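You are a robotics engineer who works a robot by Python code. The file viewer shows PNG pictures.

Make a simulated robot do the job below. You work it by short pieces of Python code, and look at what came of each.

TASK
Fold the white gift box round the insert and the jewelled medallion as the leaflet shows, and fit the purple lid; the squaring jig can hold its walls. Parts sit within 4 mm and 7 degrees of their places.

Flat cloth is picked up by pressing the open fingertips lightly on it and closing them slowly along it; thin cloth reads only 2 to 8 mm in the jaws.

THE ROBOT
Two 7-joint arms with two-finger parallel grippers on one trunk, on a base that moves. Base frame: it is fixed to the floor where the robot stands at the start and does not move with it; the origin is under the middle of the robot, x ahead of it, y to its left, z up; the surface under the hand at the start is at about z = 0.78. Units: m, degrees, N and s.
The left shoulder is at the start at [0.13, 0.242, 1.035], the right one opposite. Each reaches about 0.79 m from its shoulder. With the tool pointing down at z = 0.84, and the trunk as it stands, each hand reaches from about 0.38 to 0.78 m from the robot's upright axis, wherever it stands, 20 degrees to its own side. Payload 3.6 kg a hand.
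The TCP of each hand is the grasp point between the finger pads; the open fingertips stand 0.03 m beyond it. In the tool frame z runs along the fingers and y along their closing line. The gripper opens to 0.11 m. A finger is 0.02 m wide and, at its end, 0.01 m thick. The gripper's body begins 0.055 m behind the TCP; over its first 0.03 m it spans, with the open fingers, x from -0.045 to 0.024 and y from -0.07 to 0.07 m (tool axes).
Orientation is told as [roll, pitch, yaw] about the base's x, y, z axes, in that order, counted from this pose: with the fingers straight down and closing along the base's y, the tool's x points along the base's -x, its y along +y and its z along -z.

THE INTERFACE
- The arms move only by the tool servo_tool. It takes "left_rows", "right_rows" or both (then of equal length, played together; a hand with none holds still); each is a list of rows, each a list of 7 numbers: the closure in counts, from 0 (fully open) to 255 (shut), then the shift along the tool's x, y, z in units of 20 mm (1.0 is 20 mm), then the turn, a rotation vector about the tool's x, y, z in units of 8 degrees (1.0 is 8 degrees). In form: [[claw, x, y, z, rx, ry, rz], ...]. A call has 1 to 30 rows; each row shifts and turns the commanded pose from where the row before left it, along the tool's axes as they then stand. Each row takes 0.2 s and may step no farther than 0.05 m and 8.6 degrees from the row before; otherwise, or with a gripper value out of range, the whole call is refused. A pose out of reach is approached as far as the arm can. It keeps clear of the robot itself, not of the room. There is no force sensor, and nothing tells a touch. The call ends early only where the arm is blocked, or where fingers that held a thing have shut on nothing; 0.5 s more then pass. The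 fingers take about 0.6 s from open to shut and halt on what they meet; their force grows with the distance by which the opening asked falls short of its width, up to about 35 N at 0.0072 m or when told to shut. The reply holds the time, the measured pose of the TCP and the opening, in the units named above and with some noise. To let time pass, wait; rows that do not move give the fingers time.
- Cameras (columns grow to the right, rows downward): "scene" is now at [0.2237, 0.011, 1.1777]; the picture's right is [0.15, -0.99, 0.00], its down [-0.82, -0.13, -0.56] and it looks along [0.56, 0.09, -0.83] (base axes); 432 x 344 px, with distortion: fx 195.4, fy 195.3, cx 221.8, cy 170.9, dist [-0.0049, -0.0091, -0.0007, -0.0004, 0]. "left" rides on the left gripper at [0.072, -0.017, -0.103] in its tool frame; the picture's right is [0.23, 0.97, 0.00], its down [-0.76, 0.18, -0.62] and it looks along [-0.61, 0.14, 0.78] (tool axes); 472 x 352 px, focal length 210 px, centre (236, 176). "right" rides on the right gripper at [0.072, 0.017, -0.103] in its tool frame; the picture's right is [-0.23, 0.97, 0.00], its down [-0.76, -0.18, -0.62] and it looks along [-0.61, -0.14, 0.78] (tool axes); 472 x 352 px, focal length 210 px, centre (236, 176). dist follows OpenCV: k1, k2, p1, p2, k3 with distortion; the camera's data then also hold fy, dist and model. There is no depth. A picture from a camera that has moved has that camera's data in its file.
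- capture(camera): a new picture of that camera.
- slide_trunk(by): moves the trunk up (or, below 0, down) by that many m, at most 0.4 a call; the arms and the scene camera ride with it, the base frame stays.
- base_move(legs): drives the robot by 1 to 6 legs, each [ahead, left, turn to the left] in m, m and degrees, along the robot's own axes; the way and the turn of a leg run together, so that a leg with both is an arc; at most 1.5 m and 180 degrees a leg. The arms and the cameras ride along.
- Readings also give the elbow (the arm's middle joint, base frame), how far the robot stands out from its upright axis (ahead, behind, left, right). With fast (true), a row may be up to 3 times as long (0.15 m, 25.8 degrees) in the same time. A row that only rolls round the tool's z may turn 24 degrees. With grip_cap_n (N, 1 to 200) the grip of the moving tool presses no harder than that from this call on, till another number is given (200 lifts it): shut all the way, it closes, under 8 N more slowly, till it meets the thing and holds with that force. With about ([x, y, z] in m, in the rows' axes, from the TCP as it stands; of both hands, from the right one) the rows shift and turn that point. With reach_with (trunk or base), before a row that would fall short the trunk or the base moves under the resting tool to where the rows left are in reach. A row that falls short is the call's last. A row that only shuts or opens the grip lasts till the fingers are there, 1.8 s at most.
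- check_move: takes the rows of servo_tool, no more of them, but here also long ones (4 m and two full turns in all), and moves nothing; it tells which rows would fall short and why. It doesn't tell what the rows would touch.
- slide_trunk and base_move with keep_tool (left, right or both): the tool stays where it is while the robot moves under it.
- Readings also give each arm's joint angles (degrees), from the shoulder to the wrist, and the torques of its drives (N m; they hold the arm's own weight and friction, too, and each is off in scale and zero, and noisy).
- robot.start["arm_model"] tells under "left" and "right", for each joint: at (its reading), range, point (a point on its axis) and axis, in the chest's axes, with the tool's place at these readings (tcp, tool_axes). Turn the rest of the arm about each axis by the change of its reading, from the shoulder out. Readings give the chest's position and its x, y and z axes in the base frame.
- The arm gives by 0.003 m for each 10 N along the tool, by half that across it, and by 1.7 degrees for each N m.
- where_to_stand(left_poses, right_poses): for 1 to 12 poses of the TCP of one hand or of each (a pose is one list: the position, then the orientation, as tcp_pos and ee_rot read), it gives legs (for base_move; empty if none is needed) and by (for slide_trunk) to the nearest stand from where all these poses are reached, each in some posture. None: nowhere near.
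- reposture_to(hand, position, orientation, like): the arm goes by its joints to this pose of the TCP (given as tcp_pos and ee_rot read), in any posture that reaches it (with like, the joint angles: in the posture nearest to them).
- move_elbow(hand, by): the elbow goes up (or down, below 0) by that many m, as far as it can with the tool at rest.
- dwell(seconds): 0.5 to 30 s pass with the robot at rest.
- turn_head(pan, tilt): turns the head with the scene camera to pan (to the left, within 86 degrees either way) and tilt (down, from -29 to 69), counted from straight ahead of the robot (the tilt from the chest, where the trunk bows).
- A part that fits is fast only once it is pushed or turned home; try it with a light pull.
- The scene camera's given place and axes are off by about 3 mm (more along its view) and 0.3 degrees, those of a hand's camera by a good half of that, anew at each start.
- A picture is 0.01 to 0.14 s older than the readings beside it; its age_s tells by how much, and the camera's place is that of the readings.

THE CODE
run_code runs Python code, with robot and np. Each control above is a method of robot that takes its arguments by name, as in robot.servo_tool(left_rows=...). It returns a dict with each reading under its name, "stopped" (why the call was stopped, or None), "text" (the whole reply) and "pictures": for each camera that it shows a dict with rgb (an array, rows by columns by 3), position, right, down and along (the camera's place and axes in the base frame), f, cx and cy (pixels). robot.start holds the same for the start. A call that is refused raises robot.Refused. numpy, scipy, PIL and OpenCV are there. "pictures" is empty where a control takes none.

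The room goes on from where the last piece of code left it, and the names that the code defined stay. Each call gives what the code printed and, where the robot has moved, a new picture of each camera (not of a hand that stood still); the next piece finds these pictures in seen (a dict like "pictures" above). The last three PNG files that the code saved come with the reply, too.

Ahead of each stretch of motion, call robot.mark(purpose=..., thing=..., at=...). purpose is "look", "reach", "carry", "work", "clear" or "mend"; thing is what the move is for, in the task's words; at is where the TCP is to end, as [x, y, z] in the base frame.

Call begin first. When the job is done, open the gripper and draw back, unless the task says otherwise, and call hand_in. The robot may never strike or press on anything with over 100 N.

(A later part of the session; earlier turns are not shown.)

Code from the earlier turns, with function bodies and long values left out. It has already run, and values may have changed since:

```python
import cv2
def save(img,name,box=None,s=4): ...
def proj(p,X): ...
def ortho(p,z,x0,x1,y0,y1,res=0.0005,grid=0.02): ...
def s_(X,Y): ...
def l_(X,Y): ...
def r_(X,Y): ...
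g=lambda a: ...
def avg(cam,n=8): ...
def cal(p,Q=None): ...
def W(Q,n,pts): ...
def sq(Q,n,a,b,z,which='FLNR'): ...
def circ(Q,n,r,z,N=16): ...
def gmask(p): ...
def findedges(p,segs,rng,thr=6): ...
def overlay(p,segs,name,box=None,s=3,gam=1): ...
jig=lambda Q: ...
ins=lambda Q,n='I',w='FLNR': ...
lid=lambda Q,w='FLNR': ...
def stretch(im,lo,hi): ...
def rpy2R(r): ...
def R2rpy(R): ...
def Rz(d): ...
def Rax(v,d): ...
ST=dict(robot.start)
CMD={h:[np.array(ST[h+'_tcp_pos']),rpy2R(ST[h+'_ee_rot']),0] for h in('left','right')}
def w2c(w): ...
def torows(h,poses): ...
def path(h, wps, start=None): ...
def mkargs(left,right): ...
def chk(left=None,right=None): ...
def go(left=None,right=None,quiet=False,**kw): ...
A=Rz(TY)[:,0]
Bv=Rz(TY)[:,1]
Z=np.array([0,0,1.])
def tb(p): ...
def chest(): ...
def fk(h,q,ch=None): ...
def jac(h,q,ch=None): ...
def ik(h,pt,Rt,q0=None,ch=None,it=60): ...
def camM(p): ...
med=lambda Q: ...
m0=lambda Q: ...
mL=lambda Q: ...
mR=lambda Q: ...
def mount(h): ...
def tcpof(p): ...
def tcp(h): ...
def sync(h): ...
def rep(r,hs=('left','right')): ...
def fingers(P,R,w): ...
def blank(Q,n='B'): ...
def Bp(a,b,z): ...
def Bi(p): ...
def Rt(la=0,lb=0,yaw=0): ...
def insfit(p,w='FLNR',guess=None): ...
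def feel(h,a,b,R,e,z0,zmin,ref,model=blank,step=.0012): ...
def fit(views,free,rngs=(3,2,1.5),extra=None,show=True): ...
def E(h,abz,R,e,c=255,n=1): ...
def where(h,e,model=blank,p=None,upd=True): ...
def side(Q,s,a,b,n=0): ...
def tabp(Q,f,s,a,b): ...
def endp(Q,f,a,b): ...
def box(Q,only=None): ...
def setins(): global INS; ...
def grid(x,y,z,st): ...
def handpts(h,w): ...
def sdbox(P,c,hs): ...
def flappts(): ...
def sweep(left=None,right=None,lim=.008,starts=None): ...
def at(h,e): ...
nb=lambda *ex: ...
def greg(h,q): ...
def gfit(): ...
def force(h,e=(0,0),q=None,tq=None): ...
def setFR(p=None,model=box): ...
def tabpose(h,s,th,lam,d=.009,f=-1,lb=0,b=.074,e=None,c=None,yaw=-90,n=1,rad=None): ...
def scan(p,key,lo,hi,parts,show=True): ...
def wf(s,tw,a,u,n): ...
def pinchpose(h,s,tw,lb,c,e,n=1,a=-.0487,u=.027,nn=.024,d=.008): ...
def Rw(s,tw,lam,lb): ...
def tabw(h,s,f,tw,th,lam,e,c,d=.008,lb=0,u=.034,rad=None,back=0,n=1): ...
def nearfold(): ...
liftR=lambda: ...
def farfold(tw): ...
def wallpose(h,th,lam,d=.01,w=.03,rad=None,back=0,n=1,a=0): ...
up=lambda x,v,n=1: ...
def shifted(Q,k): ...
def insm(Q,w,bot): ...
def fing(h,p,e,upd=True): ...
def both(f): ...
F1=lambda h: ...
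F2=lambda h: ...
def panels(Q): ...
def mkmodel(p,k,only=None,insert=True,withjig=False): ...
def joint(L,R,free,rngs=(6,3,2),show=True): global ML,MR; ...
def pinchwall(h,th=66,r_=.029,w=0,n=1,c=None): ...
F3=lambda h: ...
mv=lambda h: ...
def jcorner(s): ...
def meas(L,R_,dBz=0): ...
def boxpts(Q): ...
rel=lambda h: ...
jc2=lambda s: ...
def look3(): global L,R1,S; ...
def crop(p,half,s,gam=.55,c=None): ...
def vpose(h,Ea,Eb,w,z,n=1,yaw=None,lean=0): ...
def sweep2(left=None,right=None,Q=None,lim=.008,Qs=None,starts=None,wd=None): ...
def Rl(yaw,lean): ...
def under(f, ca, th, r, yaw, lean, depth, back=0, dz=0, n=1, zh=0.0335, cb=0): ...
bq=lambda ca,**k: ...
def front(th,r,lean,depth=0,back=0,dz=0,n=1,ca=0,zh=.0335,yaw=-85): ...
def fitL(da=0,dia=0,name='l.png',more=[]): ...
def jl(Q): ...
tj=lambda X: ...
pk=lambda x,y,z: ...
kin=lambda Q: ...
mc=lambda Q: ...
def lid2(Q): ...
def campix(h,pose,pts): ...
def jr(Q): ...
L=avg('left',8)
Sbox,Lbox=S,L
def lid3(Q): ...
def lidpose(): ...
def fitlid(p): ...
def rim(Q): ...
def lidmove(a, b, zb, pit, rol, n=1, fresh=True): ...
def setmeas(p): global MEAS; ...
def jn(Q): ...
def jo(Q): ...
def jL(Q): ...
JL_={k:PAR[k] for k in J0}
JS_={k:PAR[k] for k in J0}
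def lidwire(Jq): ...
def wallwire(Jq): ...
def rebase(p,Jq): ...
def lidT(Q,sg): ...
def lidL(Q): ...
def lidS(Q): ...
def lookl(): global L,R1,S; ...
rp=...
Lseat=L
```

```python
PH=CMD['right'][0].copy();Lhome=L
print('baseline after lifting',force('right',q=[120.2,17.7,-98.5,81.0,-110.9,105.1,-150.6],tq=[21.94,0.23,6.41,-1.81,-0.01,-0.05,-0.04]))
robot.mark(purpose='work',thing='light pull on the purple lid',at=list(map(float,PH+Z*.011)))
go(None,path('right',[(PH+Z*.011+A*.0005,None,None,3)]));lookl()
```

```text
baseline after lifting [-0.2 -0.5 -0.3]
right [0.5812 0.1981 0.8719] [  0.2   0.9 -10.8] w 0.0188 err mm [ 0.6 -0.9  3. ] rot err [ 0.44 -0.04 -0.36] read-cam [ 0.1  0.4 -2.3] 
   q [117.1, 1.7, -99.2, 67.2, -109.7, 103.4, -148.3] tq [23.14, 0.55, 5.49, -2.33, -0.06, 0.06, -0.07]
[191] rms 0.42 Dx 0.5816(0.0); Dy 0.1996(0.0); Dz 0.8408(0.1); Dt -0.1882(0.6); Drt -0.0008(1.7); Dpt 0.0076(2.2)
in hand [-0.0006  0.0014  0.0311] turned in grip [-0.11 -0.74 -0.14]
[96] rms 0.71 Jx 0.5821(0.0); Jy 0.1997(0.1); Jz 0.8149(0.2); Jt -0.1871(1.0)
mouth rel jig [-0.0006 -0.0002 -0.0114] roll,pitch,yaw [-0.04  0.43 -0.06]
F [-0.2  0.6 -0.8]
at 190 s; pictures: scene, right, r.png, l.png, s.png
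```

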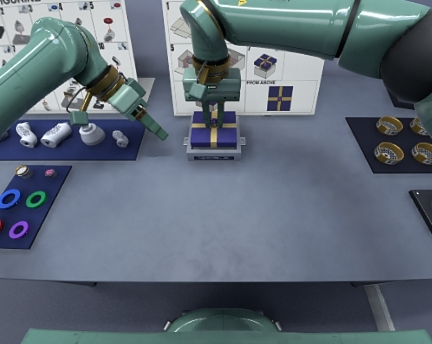

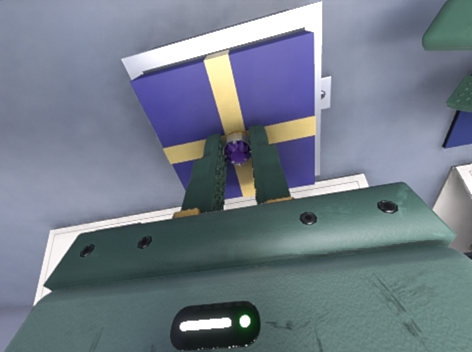

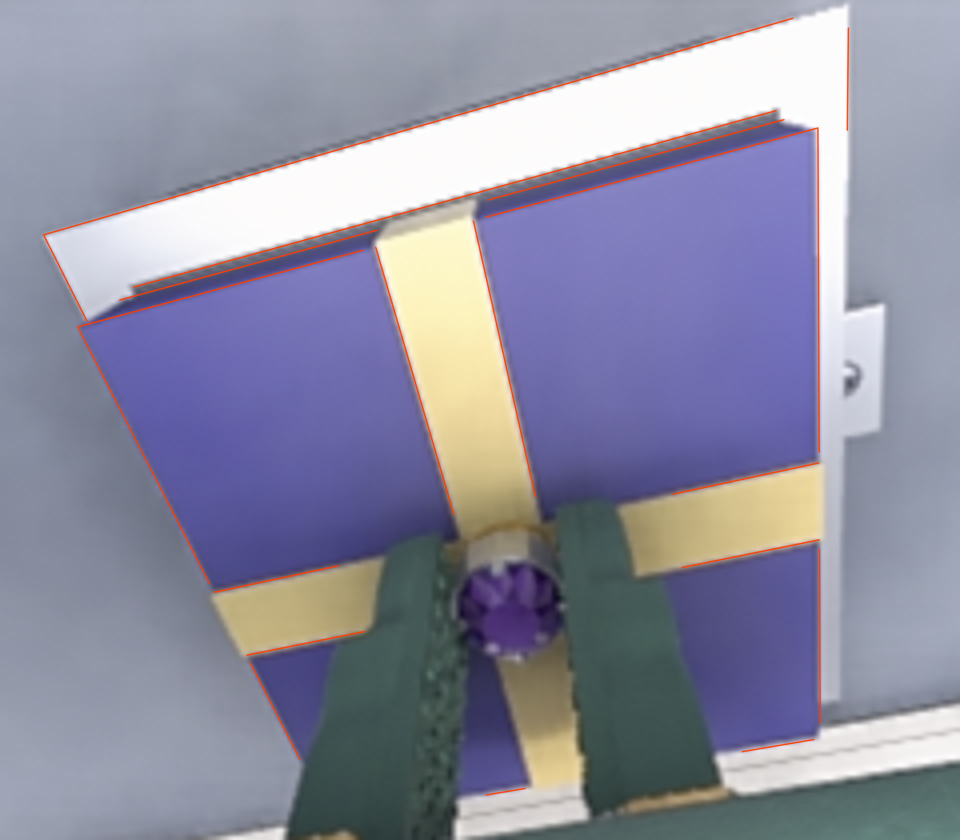

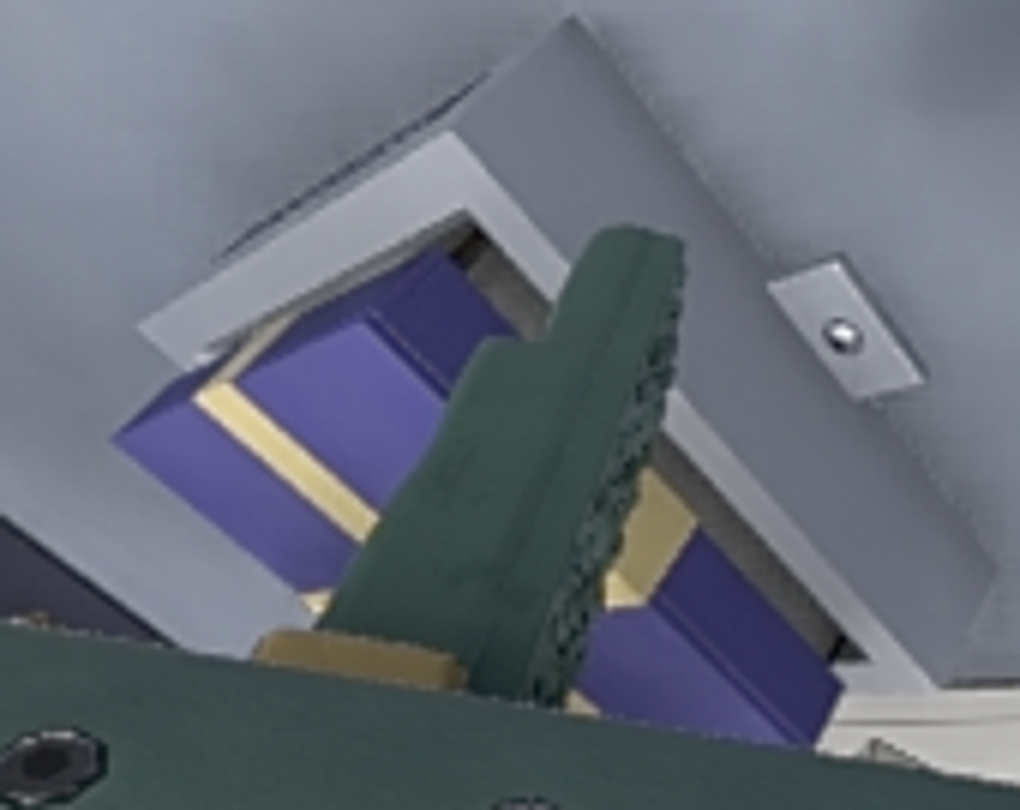

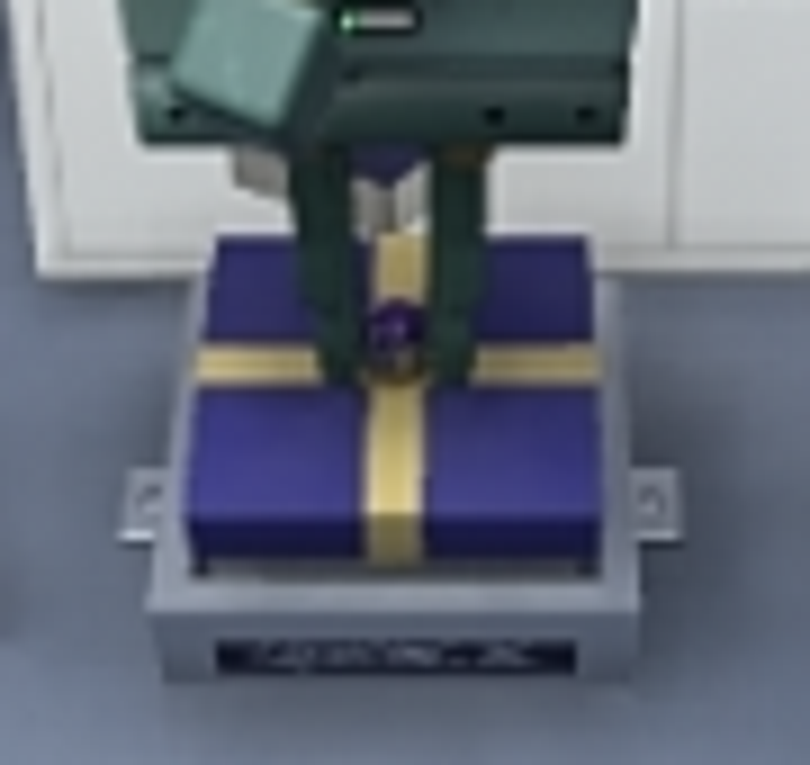

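```python
L=avg('left',30);S=avg('scene',20)
def wallview(p,Jq,side):
    u=np.arange(-.06,.06,.0001);z=np.arange(.058,.024,-.0001);U,Z_=np.meshgrid(u,z)
    X=np.stack([U,U*0+.0512,Z_],-1) if side=='L' else np.stack([U*0-.0518,-U,Z_],-1)
    X=X@Rz(np.degrees(Jq['Jt'])).T+[Jq['Jx'],Jq['Jy'],Jq['Jz']-.0327];uv=proj(cal(p),X).astype(np.float32)
    g_=np.log(p['rgb'].mean(2).astype(np.float32)+5);im=cv2.remap(g_,uv[...,0],uv[...,1],cv2.INTER_CUBIC)
    return np.exp(im)-5,im-cv2.blur(im,(121,1))
o=[wallview(dict(Lbox,rgb=p['rgb']),JL_,'L') for p in(Lbox,L)]
save(np.vstack([np.clip(255*(x[0]/255).clip(0,1)**.55,0,255) for x in o]),'a.png',None,1);save(np.vstack([np.clip(128+1200*x[1],0,255) for x in o]),'b.png',None,1)
o=[wallview(dict(Sbox,rgb=p['rgb']),JS_,'N') for p in(Sbox,S)]+[wallview(dict(Lbox,rgb=p['rgb']),JL_,'N') for p in(Lbox,L)]
save(np.vstack([np.clip(255*(x[0]/255).clip(0,1)**.55,0,255) for x in o]),'c.png',None,.8)
```

```text
at 190 s; pictures: a.png, b.png, c.png
```

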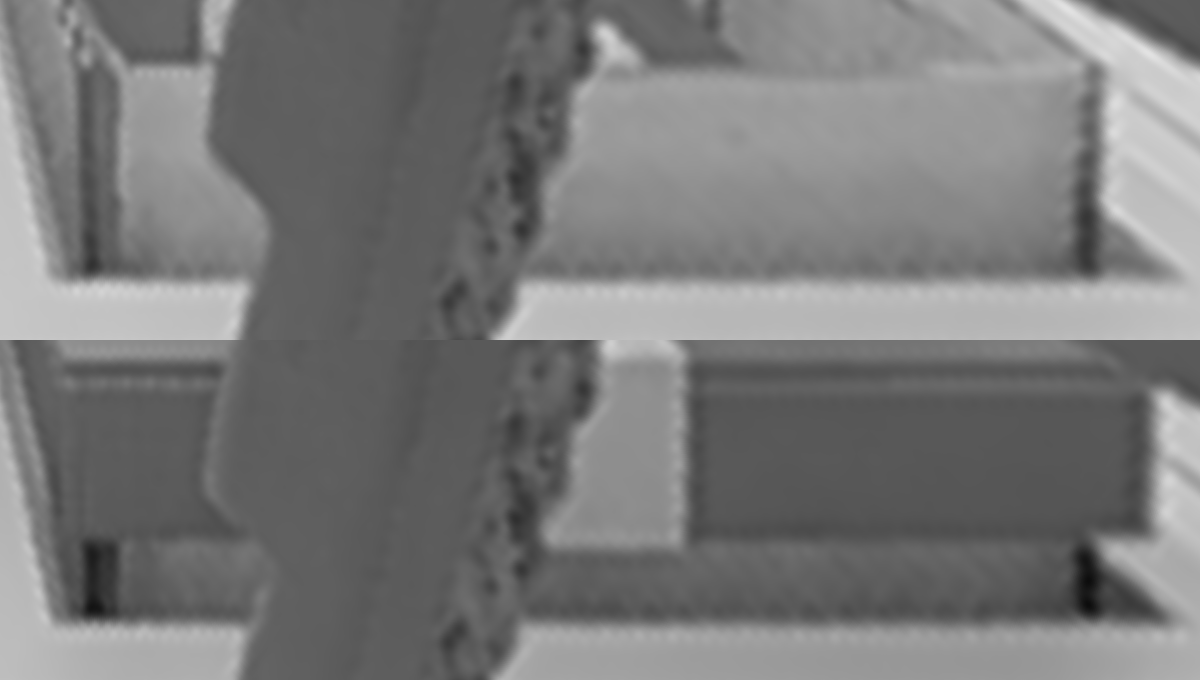

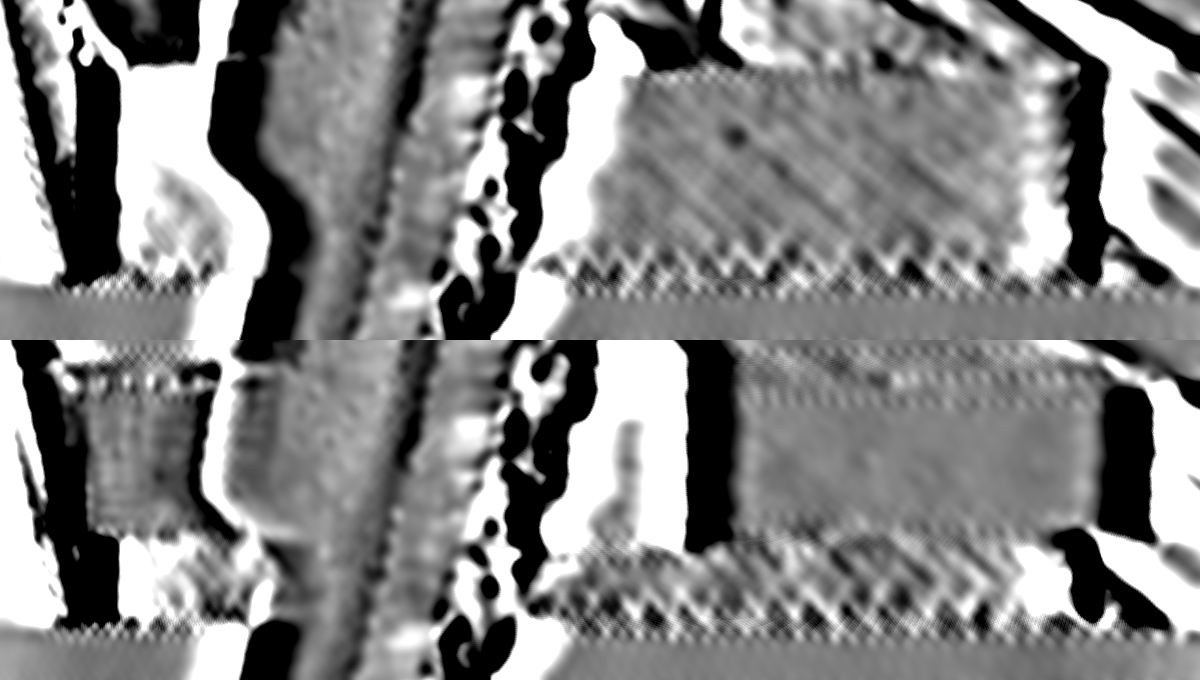

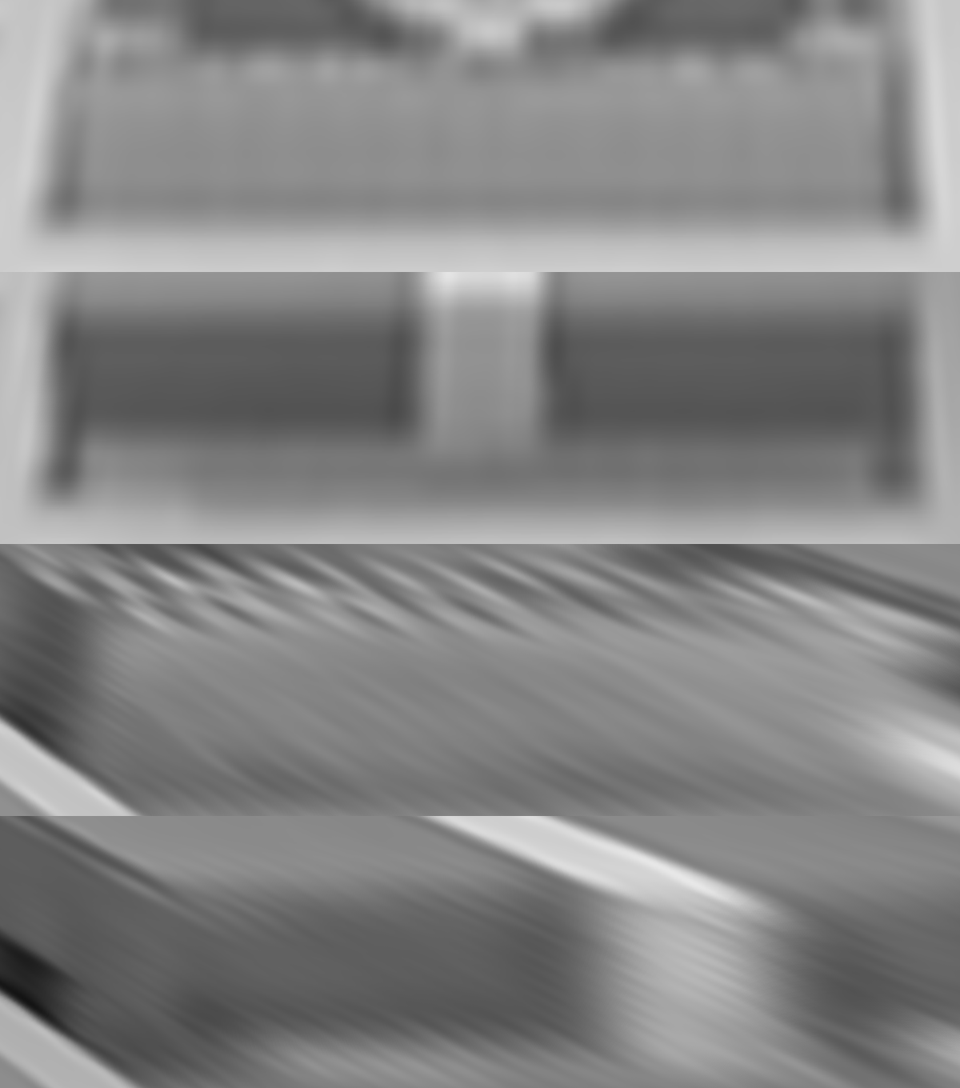

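```python
def strip(p,b,z0,z1):
    u=np.arange(-.07,.07,.0001);z=np.arange(z1,z0,-.0001);U,Z_=np.meshgrid(u,z)
    X=np.stack([U,U*0+b,Z_],-1)@Rz(np.degrees(JL_['Jt'])).T+[JL_['Jx'],JL_['Jy'],JL_['Jz']-.0327];uv=proj(cal(Lbox),X).astype(np.float32)
    return u,cv2.remap(p['rgb'].mean(2).astype(np.float32),uv[...,0],uv[...,1],cv2.INTER_CUBIC).mean(0)
def edge(u,g_,lo,hi,s):
    d=s*np.gradient(cv2.GaussianBlur(g_[None],(0,0),4)[0]);m=(u>lo)&(u<hi);return round(u[m][np.argmax(d[m])]*1000,2)
for n,p,z in(('seat',Lseat,.036),('home',Lhome,.036),('pull',L,.0415)):
    u,g_=strip(p,.055,z+.002,z+.011);u2,g2=strip(p,.0658,.015,.03);print(n,'ribbon edge',edge(u,g_,.002,.012,-1),'lid far end',edge(u,g_,.05,.06,1))
for n,p in(('no lid',Lbox),('pull',L)):
    u,g_=strip(p,.0512,.032,.036);print(n,'wall ends',edge(u,g_,-.052,-.045,1),edge(u,g_,.044,.05,-1),'near wall outer',edge(u,g_,-.055,-.05,-1))
```

```text
seat ribbon edge 6.3 lid far end 52.4
home ribbon edge 6.5 lid far end 52.4
pull ribbon edge 6.6 lid far end 52.5
no lid wall ends -48.1 47.6 near wall outer -54.2
pull wall ends -48.2 47.6 near wall outer -55.0
at 190 s; pictures: none, as the robot has not moved
```

```python
go(None,path('right',[(CMD['right'][0]+Z*.008,None,None,2)]));lookl()
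L=avg('left',30)
o=[wallview(dict(Lbox,rgb=p['rgb']),JL_,'L') for p in(Lbox,L)]
save(np.vstack([np.clip(255*(x[0]/255).clip(0,1)**.55,0,255) for x in o]),'a.png',None,1);save(np.vstack([np.clip(128+1200*x[1],0,255) for x in o]),'b.png',None,1)
```

```text
right [0.581  0.1971 0.8798] [  0.1   0.8 -10.8] w 0.0188 err mm [ 0.4 -2.   2.9] rot err [ 0.38 -0.11 -0.39] read-cam [-0.6  0.7 -2.6] 
   q [118.1, 1.9, -99.0, 67.4, -109.3, 104.0, -148.6] tq [22.04, 0.17, 5.44, -2.14, 0.13, 0.18, -0.08]
[231] rms 0.43 Dx 0.5814(0.0); Dy 0.1985(0.0); Dz 0.8487(0.1); Dt -0.1886(0.6); Drt -0.0012(1.7); Dpt 0.0107(1.6)
in hand [-0.0006  0.0015  0.0311] turned in grip [-0.09 -0.48 -0.14]
[95] rms 0.7 Jx 0.5822(0.0); Jy 0.1994(0.1); Jz 0.8139(0.2); Jt -0.1880(1.0)
mouth rel jig [-0.0008 -0.001  -0.0024] roll,pitch,yaw [-0.07  0.61 -0.04]
F [0.7 0.3 0.2]
at 191 s; pictures: scene, right, s.png, a.png, b.png
```

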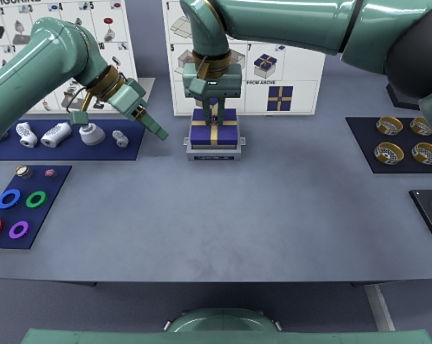

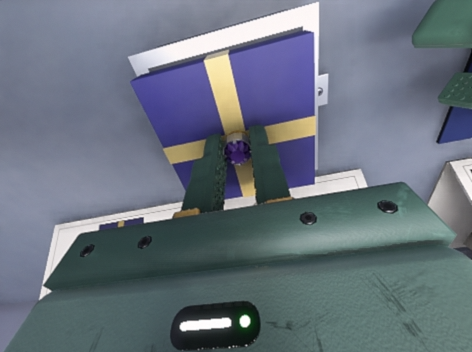

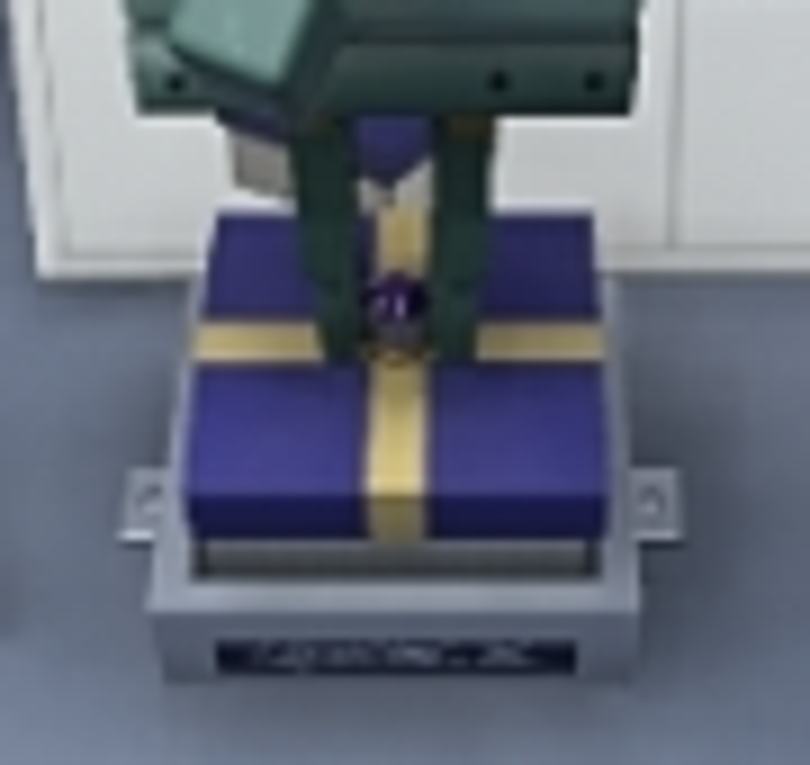

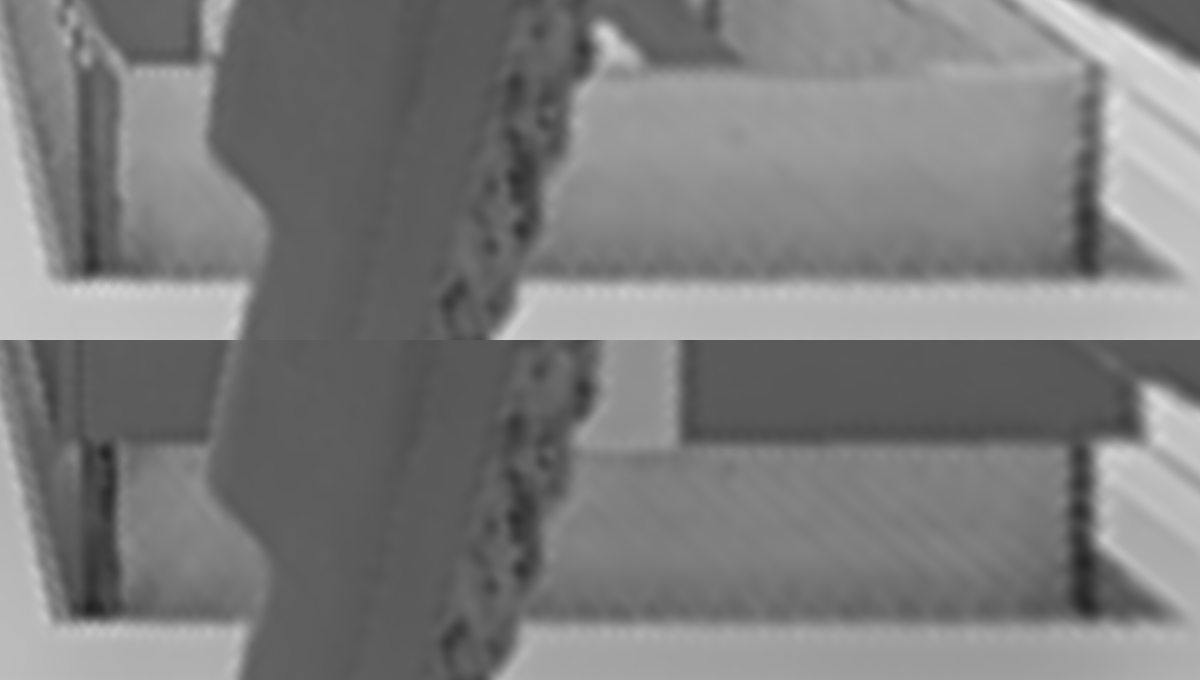

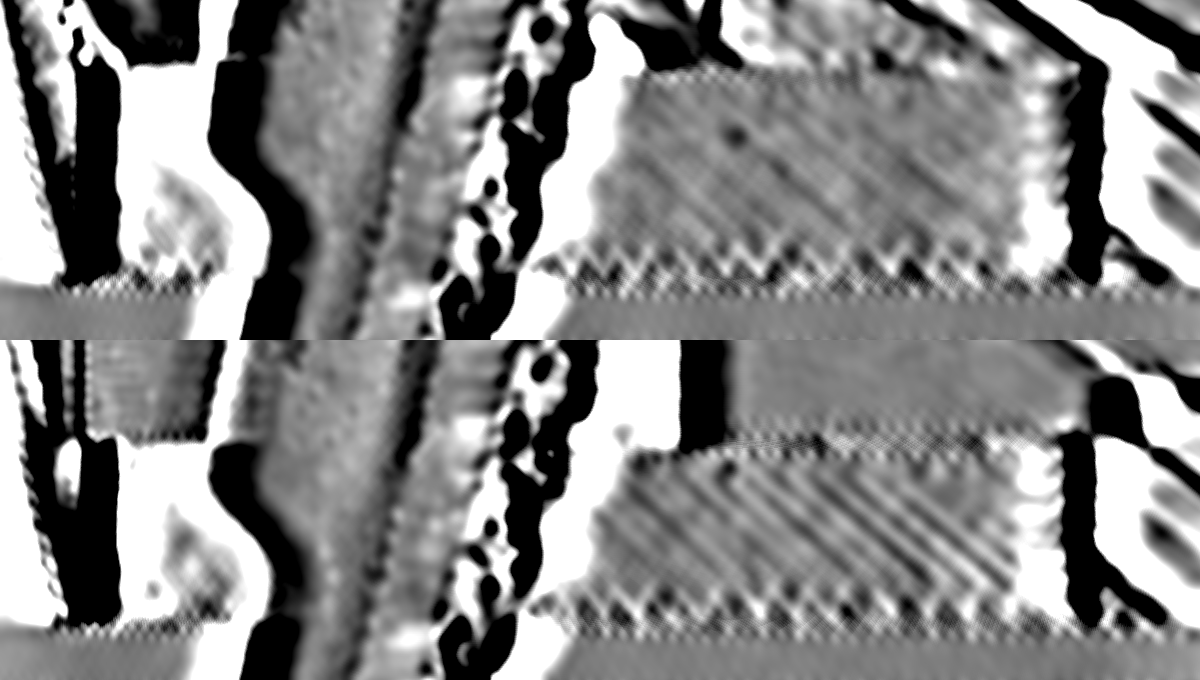

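```python
robot.mark(purpose='work',thing='press the purple lid home',at=list(map(float,PH)))
rp=path('right',[lidmove(-.0003,-.0002,-.006,.1,0,1),lidmove(0,-.0005,-.016,.1,0,2),lidmove(0,-.0005,-.0245,.1,0,3)])
print(Bi(rp[-1][0]),Bi(PH))
r=go(None,rp)
if r['stopped']:sync('right')
lookl()
```

```text
[-0.0001  0.0007  0.0739] [-0.0011  0.0003  0.0769]
right [0.5795 0.2    0.8653] [  0.2   0.5 -10.9] w 0.0189 err mm [-1.7  0.6 10.4] rot err [ 0.35 -0.11 -0.56] read-cam [ 3.1 -1.5 -2.9] 
   q [116.3, 1.7, -99.6, 67.3, -110.0, 102.2, -147.5] tq [13.86, -0.71, 1.47, -0.77, 0.3, 0.14, -0.09]
[197] rms 0.59 Dx 0.5801(0.0); Dy 0.2014(0.0); Dz 0.8351(0.1); Dt -0.1911(0.7); Drt -0.0051(1.8); Dpt -0.0003(2.1)
in hand [-0.0006  0.0014  0.0302] turned in grip [-0.38 -0.82 -0.14]
[96] rms 0.73 Jx 0.5805(0.0); Jy 0.2015(0.1); Jz 0.8142(0.1); Jt -0.1880(1.0)
mouth rel jig [-0.0003 -0.0002 -0.0164] roll,pitch,yaw [-0.29 -0.02 -0.18]
F [ 1.2 -0.5 16.1]
at 193 s; pictures: scene, right, r.png, l.png, s.png
```

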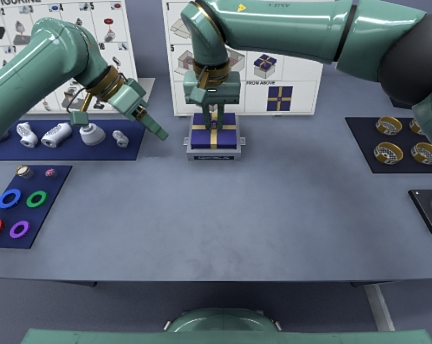

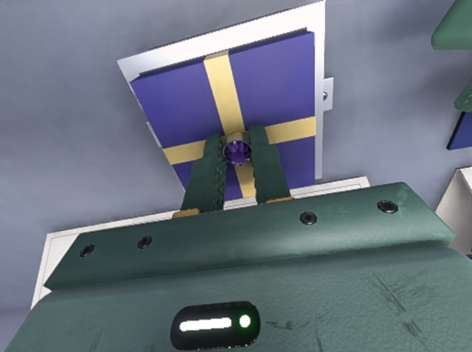

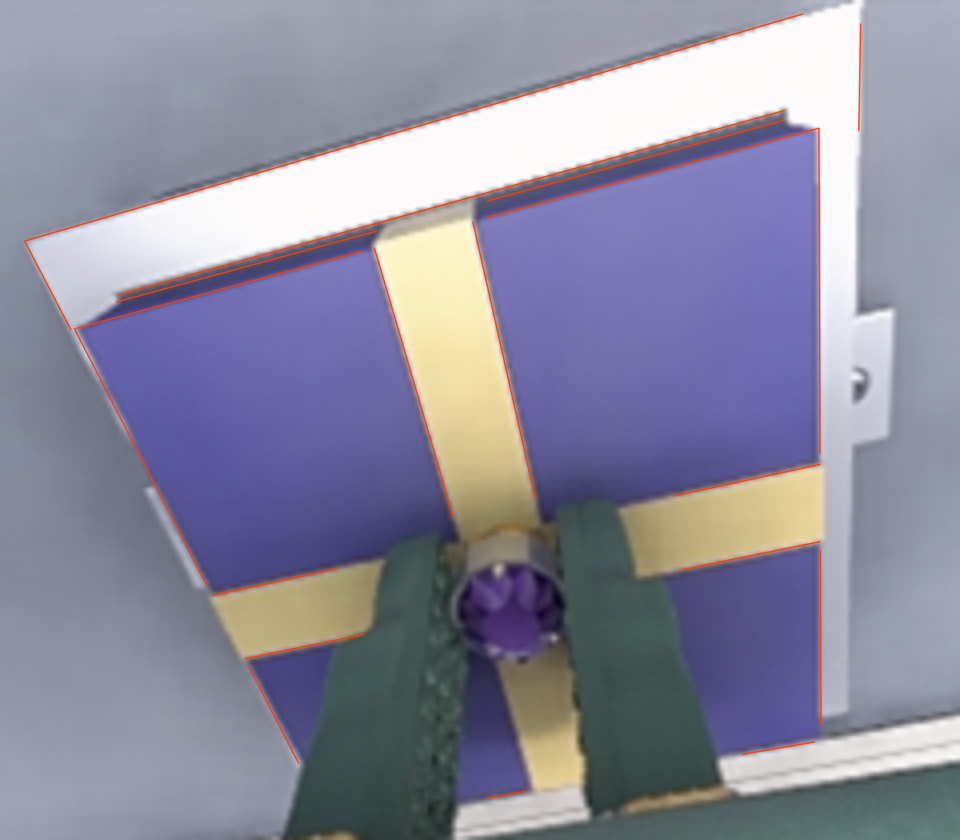

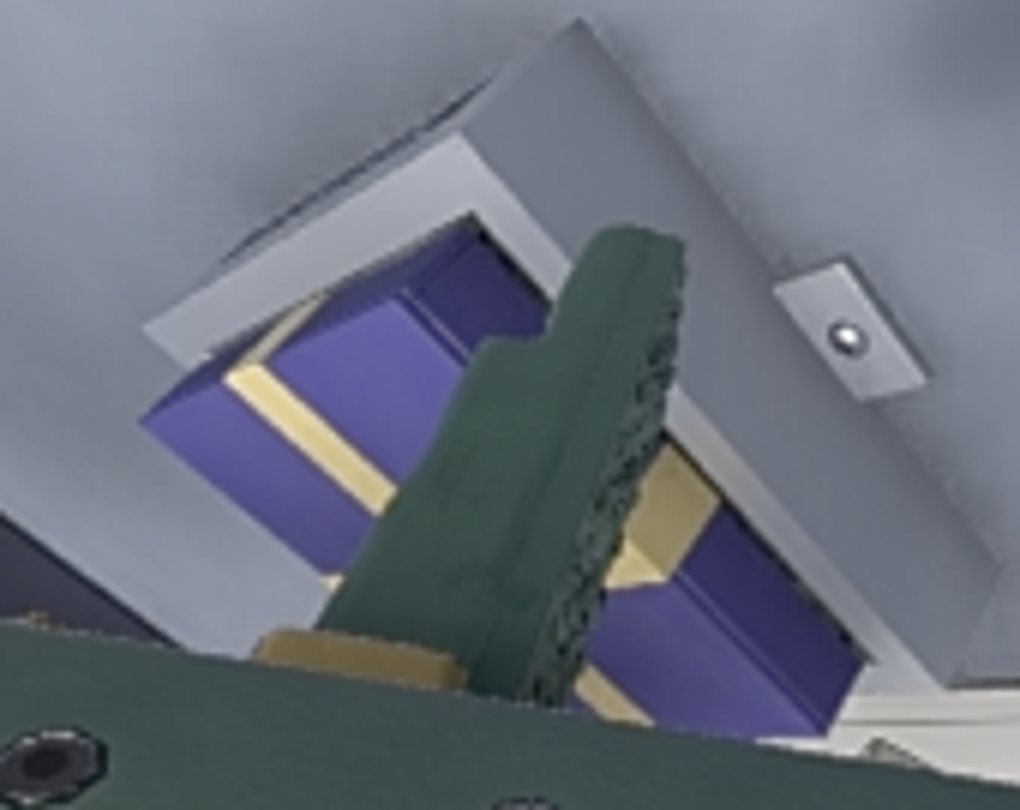

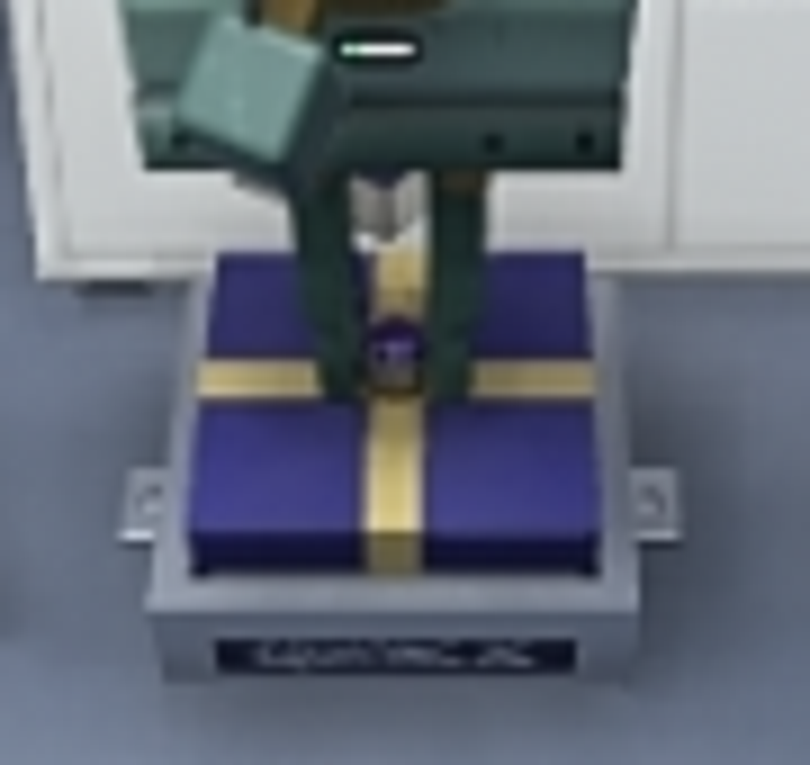

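```python
def gap(p):
    def prof(b,u0,u1,z0,z1):
        u=np.arange(u0,u1,.0002);z=np.arange(z0,z1,.00005);U,Z_=np.meshgrid(u,z)
        X=np.stack([U,U*0+b,Z_],-1)@Rz(np.degrees(JL_['Jt'])).T+[JL_['Jx'],JL_['Jy'],JL_['Jz']-.0327];uv=proj(cal(Lbox),X).astype(np.float32)
        return z,cv2.remap(p['rgb'][...,0].astype(np.float32),uv[...,0],uv[...,1],cv2.INTER_CUBIC).mean(1)
    z,g_=prof(.0553,-.003,.005,.028,.05);a=edge(z,g_,.0332,.049,1);z,g_=prof(.0658,.01,.05,.027,.038);b=edge(z,g_,.029,.036,1);return a,b,round(a-b,2)
print('gap first home',gap(Lhome),'seat',gap(Lseat),'now',gap(L))
c=CMD['right'][0].copy()
r=go(None,path('right',[(c-Z*.0015,None,None,2)]));print(force('right'),gap(avg('left',8)))
if not r['stopped']:
    t=c.copy();t[2]=PH[2]+.0065
    robot.mark(purpose='work',thing='light pull on the purple lid',at=list(map(float,t)))
    go(None,path('right',[(t,None,None,3)]))
lookl();print(gap(L))
```

```text
gap first home (np.float64(34.0), np.float64(32.45), np.float64(1.55)) seat (np.float64(34.25), np.float64(32.5), np.float64(1.75)) now (np.float64(33.65), np.float64(31.8), np.float64(1.85))
right [0.5796 0.2    0.8652] [  0.2   0.5 -10.9] w 0.0188 err mm [-1.7  0.7 11.8] rot err [ 0.33 -0.15 -0.57] read-cam [ 3.  -1.5 -2.8] 
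   q [116.3, 1.7, -99.6, 67.3, -110.0, 102.2, -147.5] tq [11.8, -0.63, 1.39, -0.66, 0.42, 0.0, -0.04]
[ 1.1 -1.8 18.5] (np.float64(33.9), np.float64(32.05), np.float64(1.85))
right [0.5806 0.1986 0.8677] [  0.1   0.9 -10.8] w 0.0188 err mm [-0.7 -0.7  3.2] rot err [ 0.34  0.24 -0.42] read-cam [ 1.1 -0.3  0. ] 
   q [116.9, 1.7, -99.6, 67.3, -109.6, 102.8, -147.8] tq [22.14, 0.05, 5.41, -1.95, 0.12, 0.06, -0.05]
[192] rms 0.43 Dx 0.5810(0.0); Dy 0.2001(0.0); Dz 0.8374(0.1); Dt -0.1880(0.6); Drt -0.0028(1.7); Dpt 0.0101(1.9)
in hand [-0.0007  0.0014  0.0302] turned in grip [-0.16 -0.56 -0.1 ]
[96] rms 0.75 Jx 0.5814(0.0); Jy 0.1999(0.1); Jz 0.8136(0.1); Jt -0.1863(1.0)
mouth rel jig [-0.0005  0.     -0.0135] roll,pitch,yaw [-0.16  0.58 -0.1 ]
F [ 0.3 -0.3  0.6]
(np.float64(37.25), np.float64(32.45), np.float64(4.8))
at 194 s; pictures: scene, right, r.png, l.png, s.png
```

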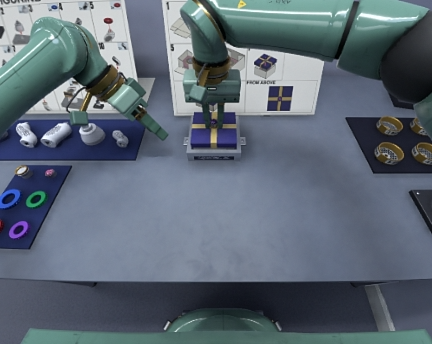

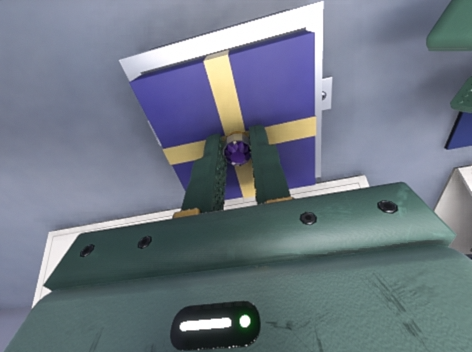

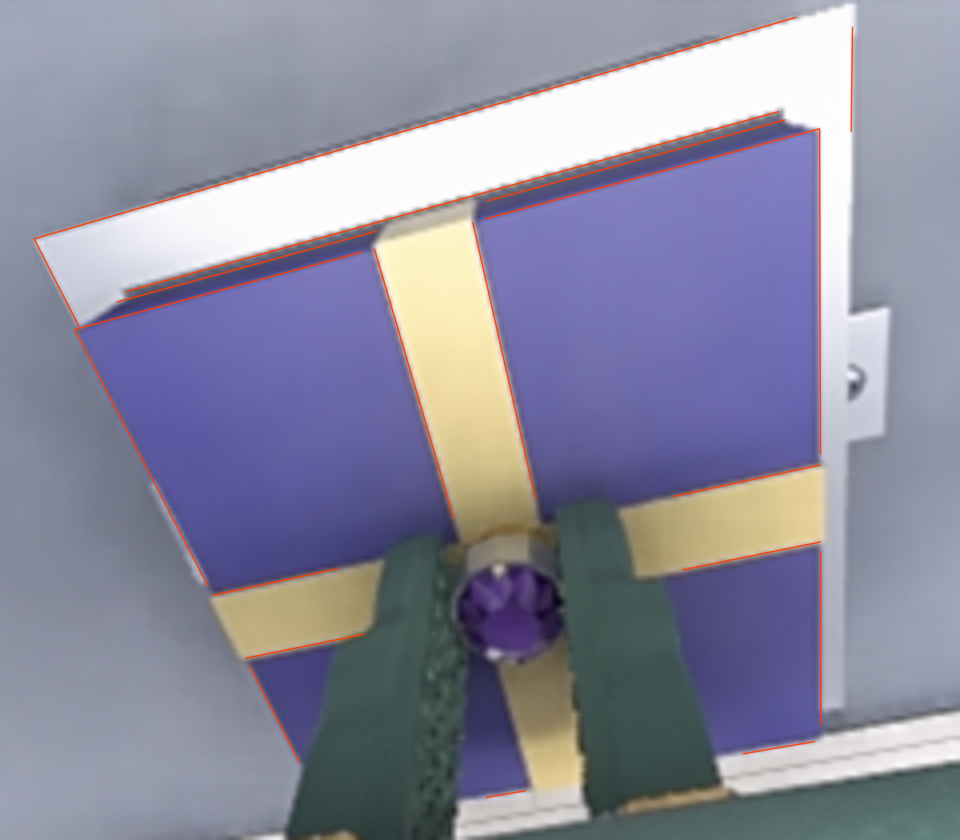

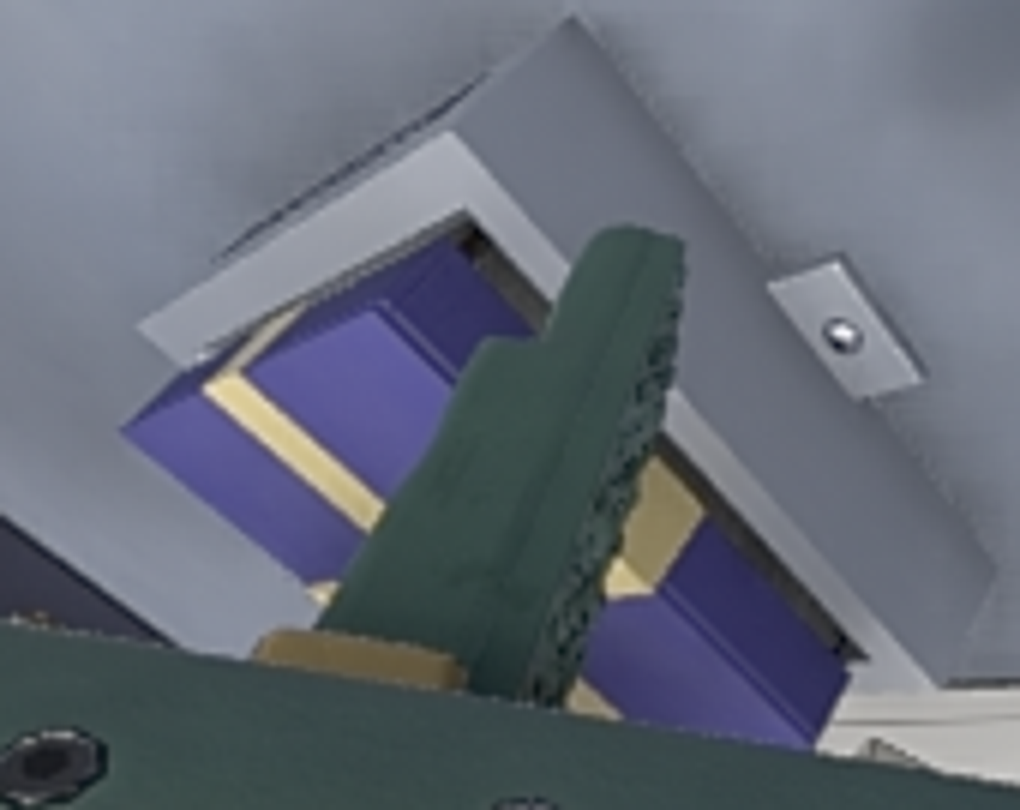

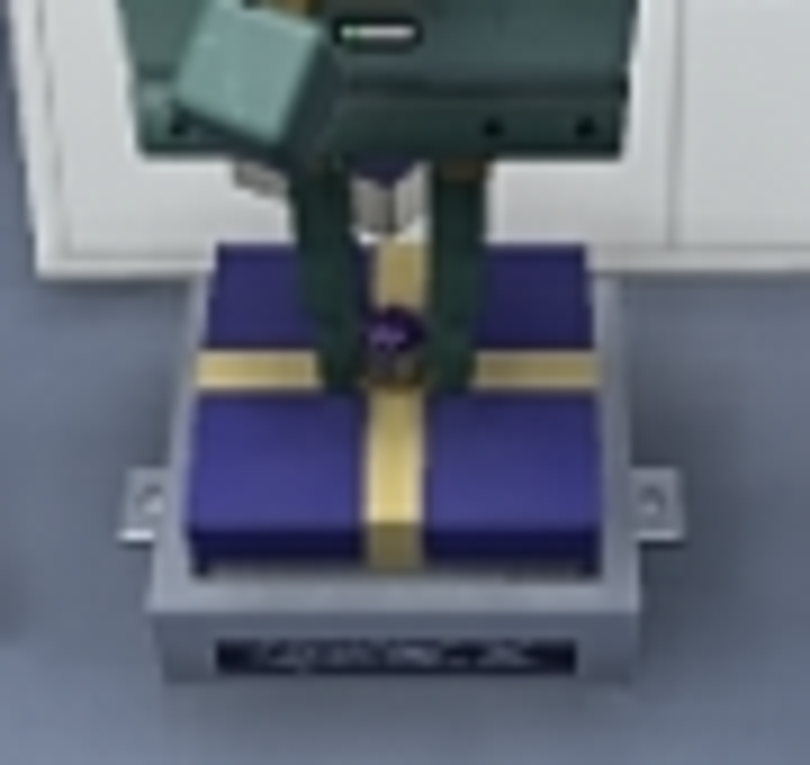

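```python
c=CMD['right'][0].copy()
robot.mark(purpose='work',thing='press the purple lid home',at=list(map(float,c-Z*.01)))
r=go(None,path('right',[(c-Z*.010,None,None,3)]));print(force('right'),gap(avg('left',8)))
if not r['stopped']:
    rp=path('right',[(c-Z*.0045,None,None),(c-Z*.0045,None,w2c(.045),3),(c+Z*.03,None,w2c(.05),2),(c+Z*.075-A*.04-Bv*.04,None,w2c(.06),2),(c+Z*.085-A*.085-Bv*.10,None,None,2)])
    l=CMD['left'][0];lp=path('left',[(l,None,None,6),(l+Z*.07-A*.06+Bv*.02,None,None,4)])
    chk(lp,rp)
    robot.mark(purpose='clear',thing='purple lid and white gift box',at=list(map(float,rp[-1][0])))
    go(None,rp[:4]);print(gap(avg('left',8)))
    if ST['right_width']>.035: go(lp[4:],rp[4:])
S=avg('scene',10);L=avg('left',8);R1=avg('right',8)
save(S['rgb'],'s.png',(160,40,320,175),6);save(255*(L['rgb']/255)**.7,'l.png',(80,60,280,220),5);save(255*(R1['rgb']/255)**.8,'r.png',(220,60,420,220),5)
```

```text
right [0.5803 0.1988 0.8642] [  0.3   0.7 -10.8] w 0.0188 err mm [-1.  -0.6  9.8] rot err [ 0.45 -0.01 -0.48] read-cam [ 0.8 -0.7 -1.8] 
   q [116.4, 1.8, -99.7, 67.5, -109.8, 102.1, -147.4] tq [12.83, 0.0, 1.51, -0.92, 0.28, 0.24, -0.05]
[ 1.4  0.1 16.3] (np.float64(33.85), np.float64(32.1), np.float64(1.75))
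every row is in reach
right [0.5802 0.2002 0.8643] [  0.2   0.5 -10.8] w 0.0448 err mm [-1.   0.8  4.3] rot err [ 0.39 -0.14 -0.43] read-cam [ 0.9 -1.1 -1.3] 
   q [116.5, 1.8, -99.7, 67.8, -109.8, 102.1, -147.1] tq [19.78, 0.72, 3.91, -2.05, -0.26, 0.08, -0.05]
(np.float64(34.55), np.float64(32.35), np.float64(2.2))
left [0.5337 0.3796 0.9256] [-19.4 -19.1 -52.7] w 0.06 err mm [ 0.5  0.8 -6. ] rot err [-0.06 -0.52 -0.05] read-cam [1.9 0.7 1.8] 
   q [92.2, 54.9, -58.0, 112.3, 137.4, -106.7, 46.0] tq [13.11, 1.45, 7.0, -0.31, 0.17, 0.2, 0.02]
right [0.4761 0.1177 0.9531] [  0.3   0.5 -10.8] w 0.0595 err mm [-2.9  0.6  3.7] rot err [ 0.48 -0.14 -0.44] read-cam [ 1.1 -0.1 -1.6] 
   q [127.1, 25.4, -93.7, 102.5, -107.4, 110.3, -139.1] tq [19.77, 0.21, 5.9, -2.67, 0.14, 0.07, -0.07]
at 198 s; pictures: scene, right, left, s.png, l.png, r.png
```

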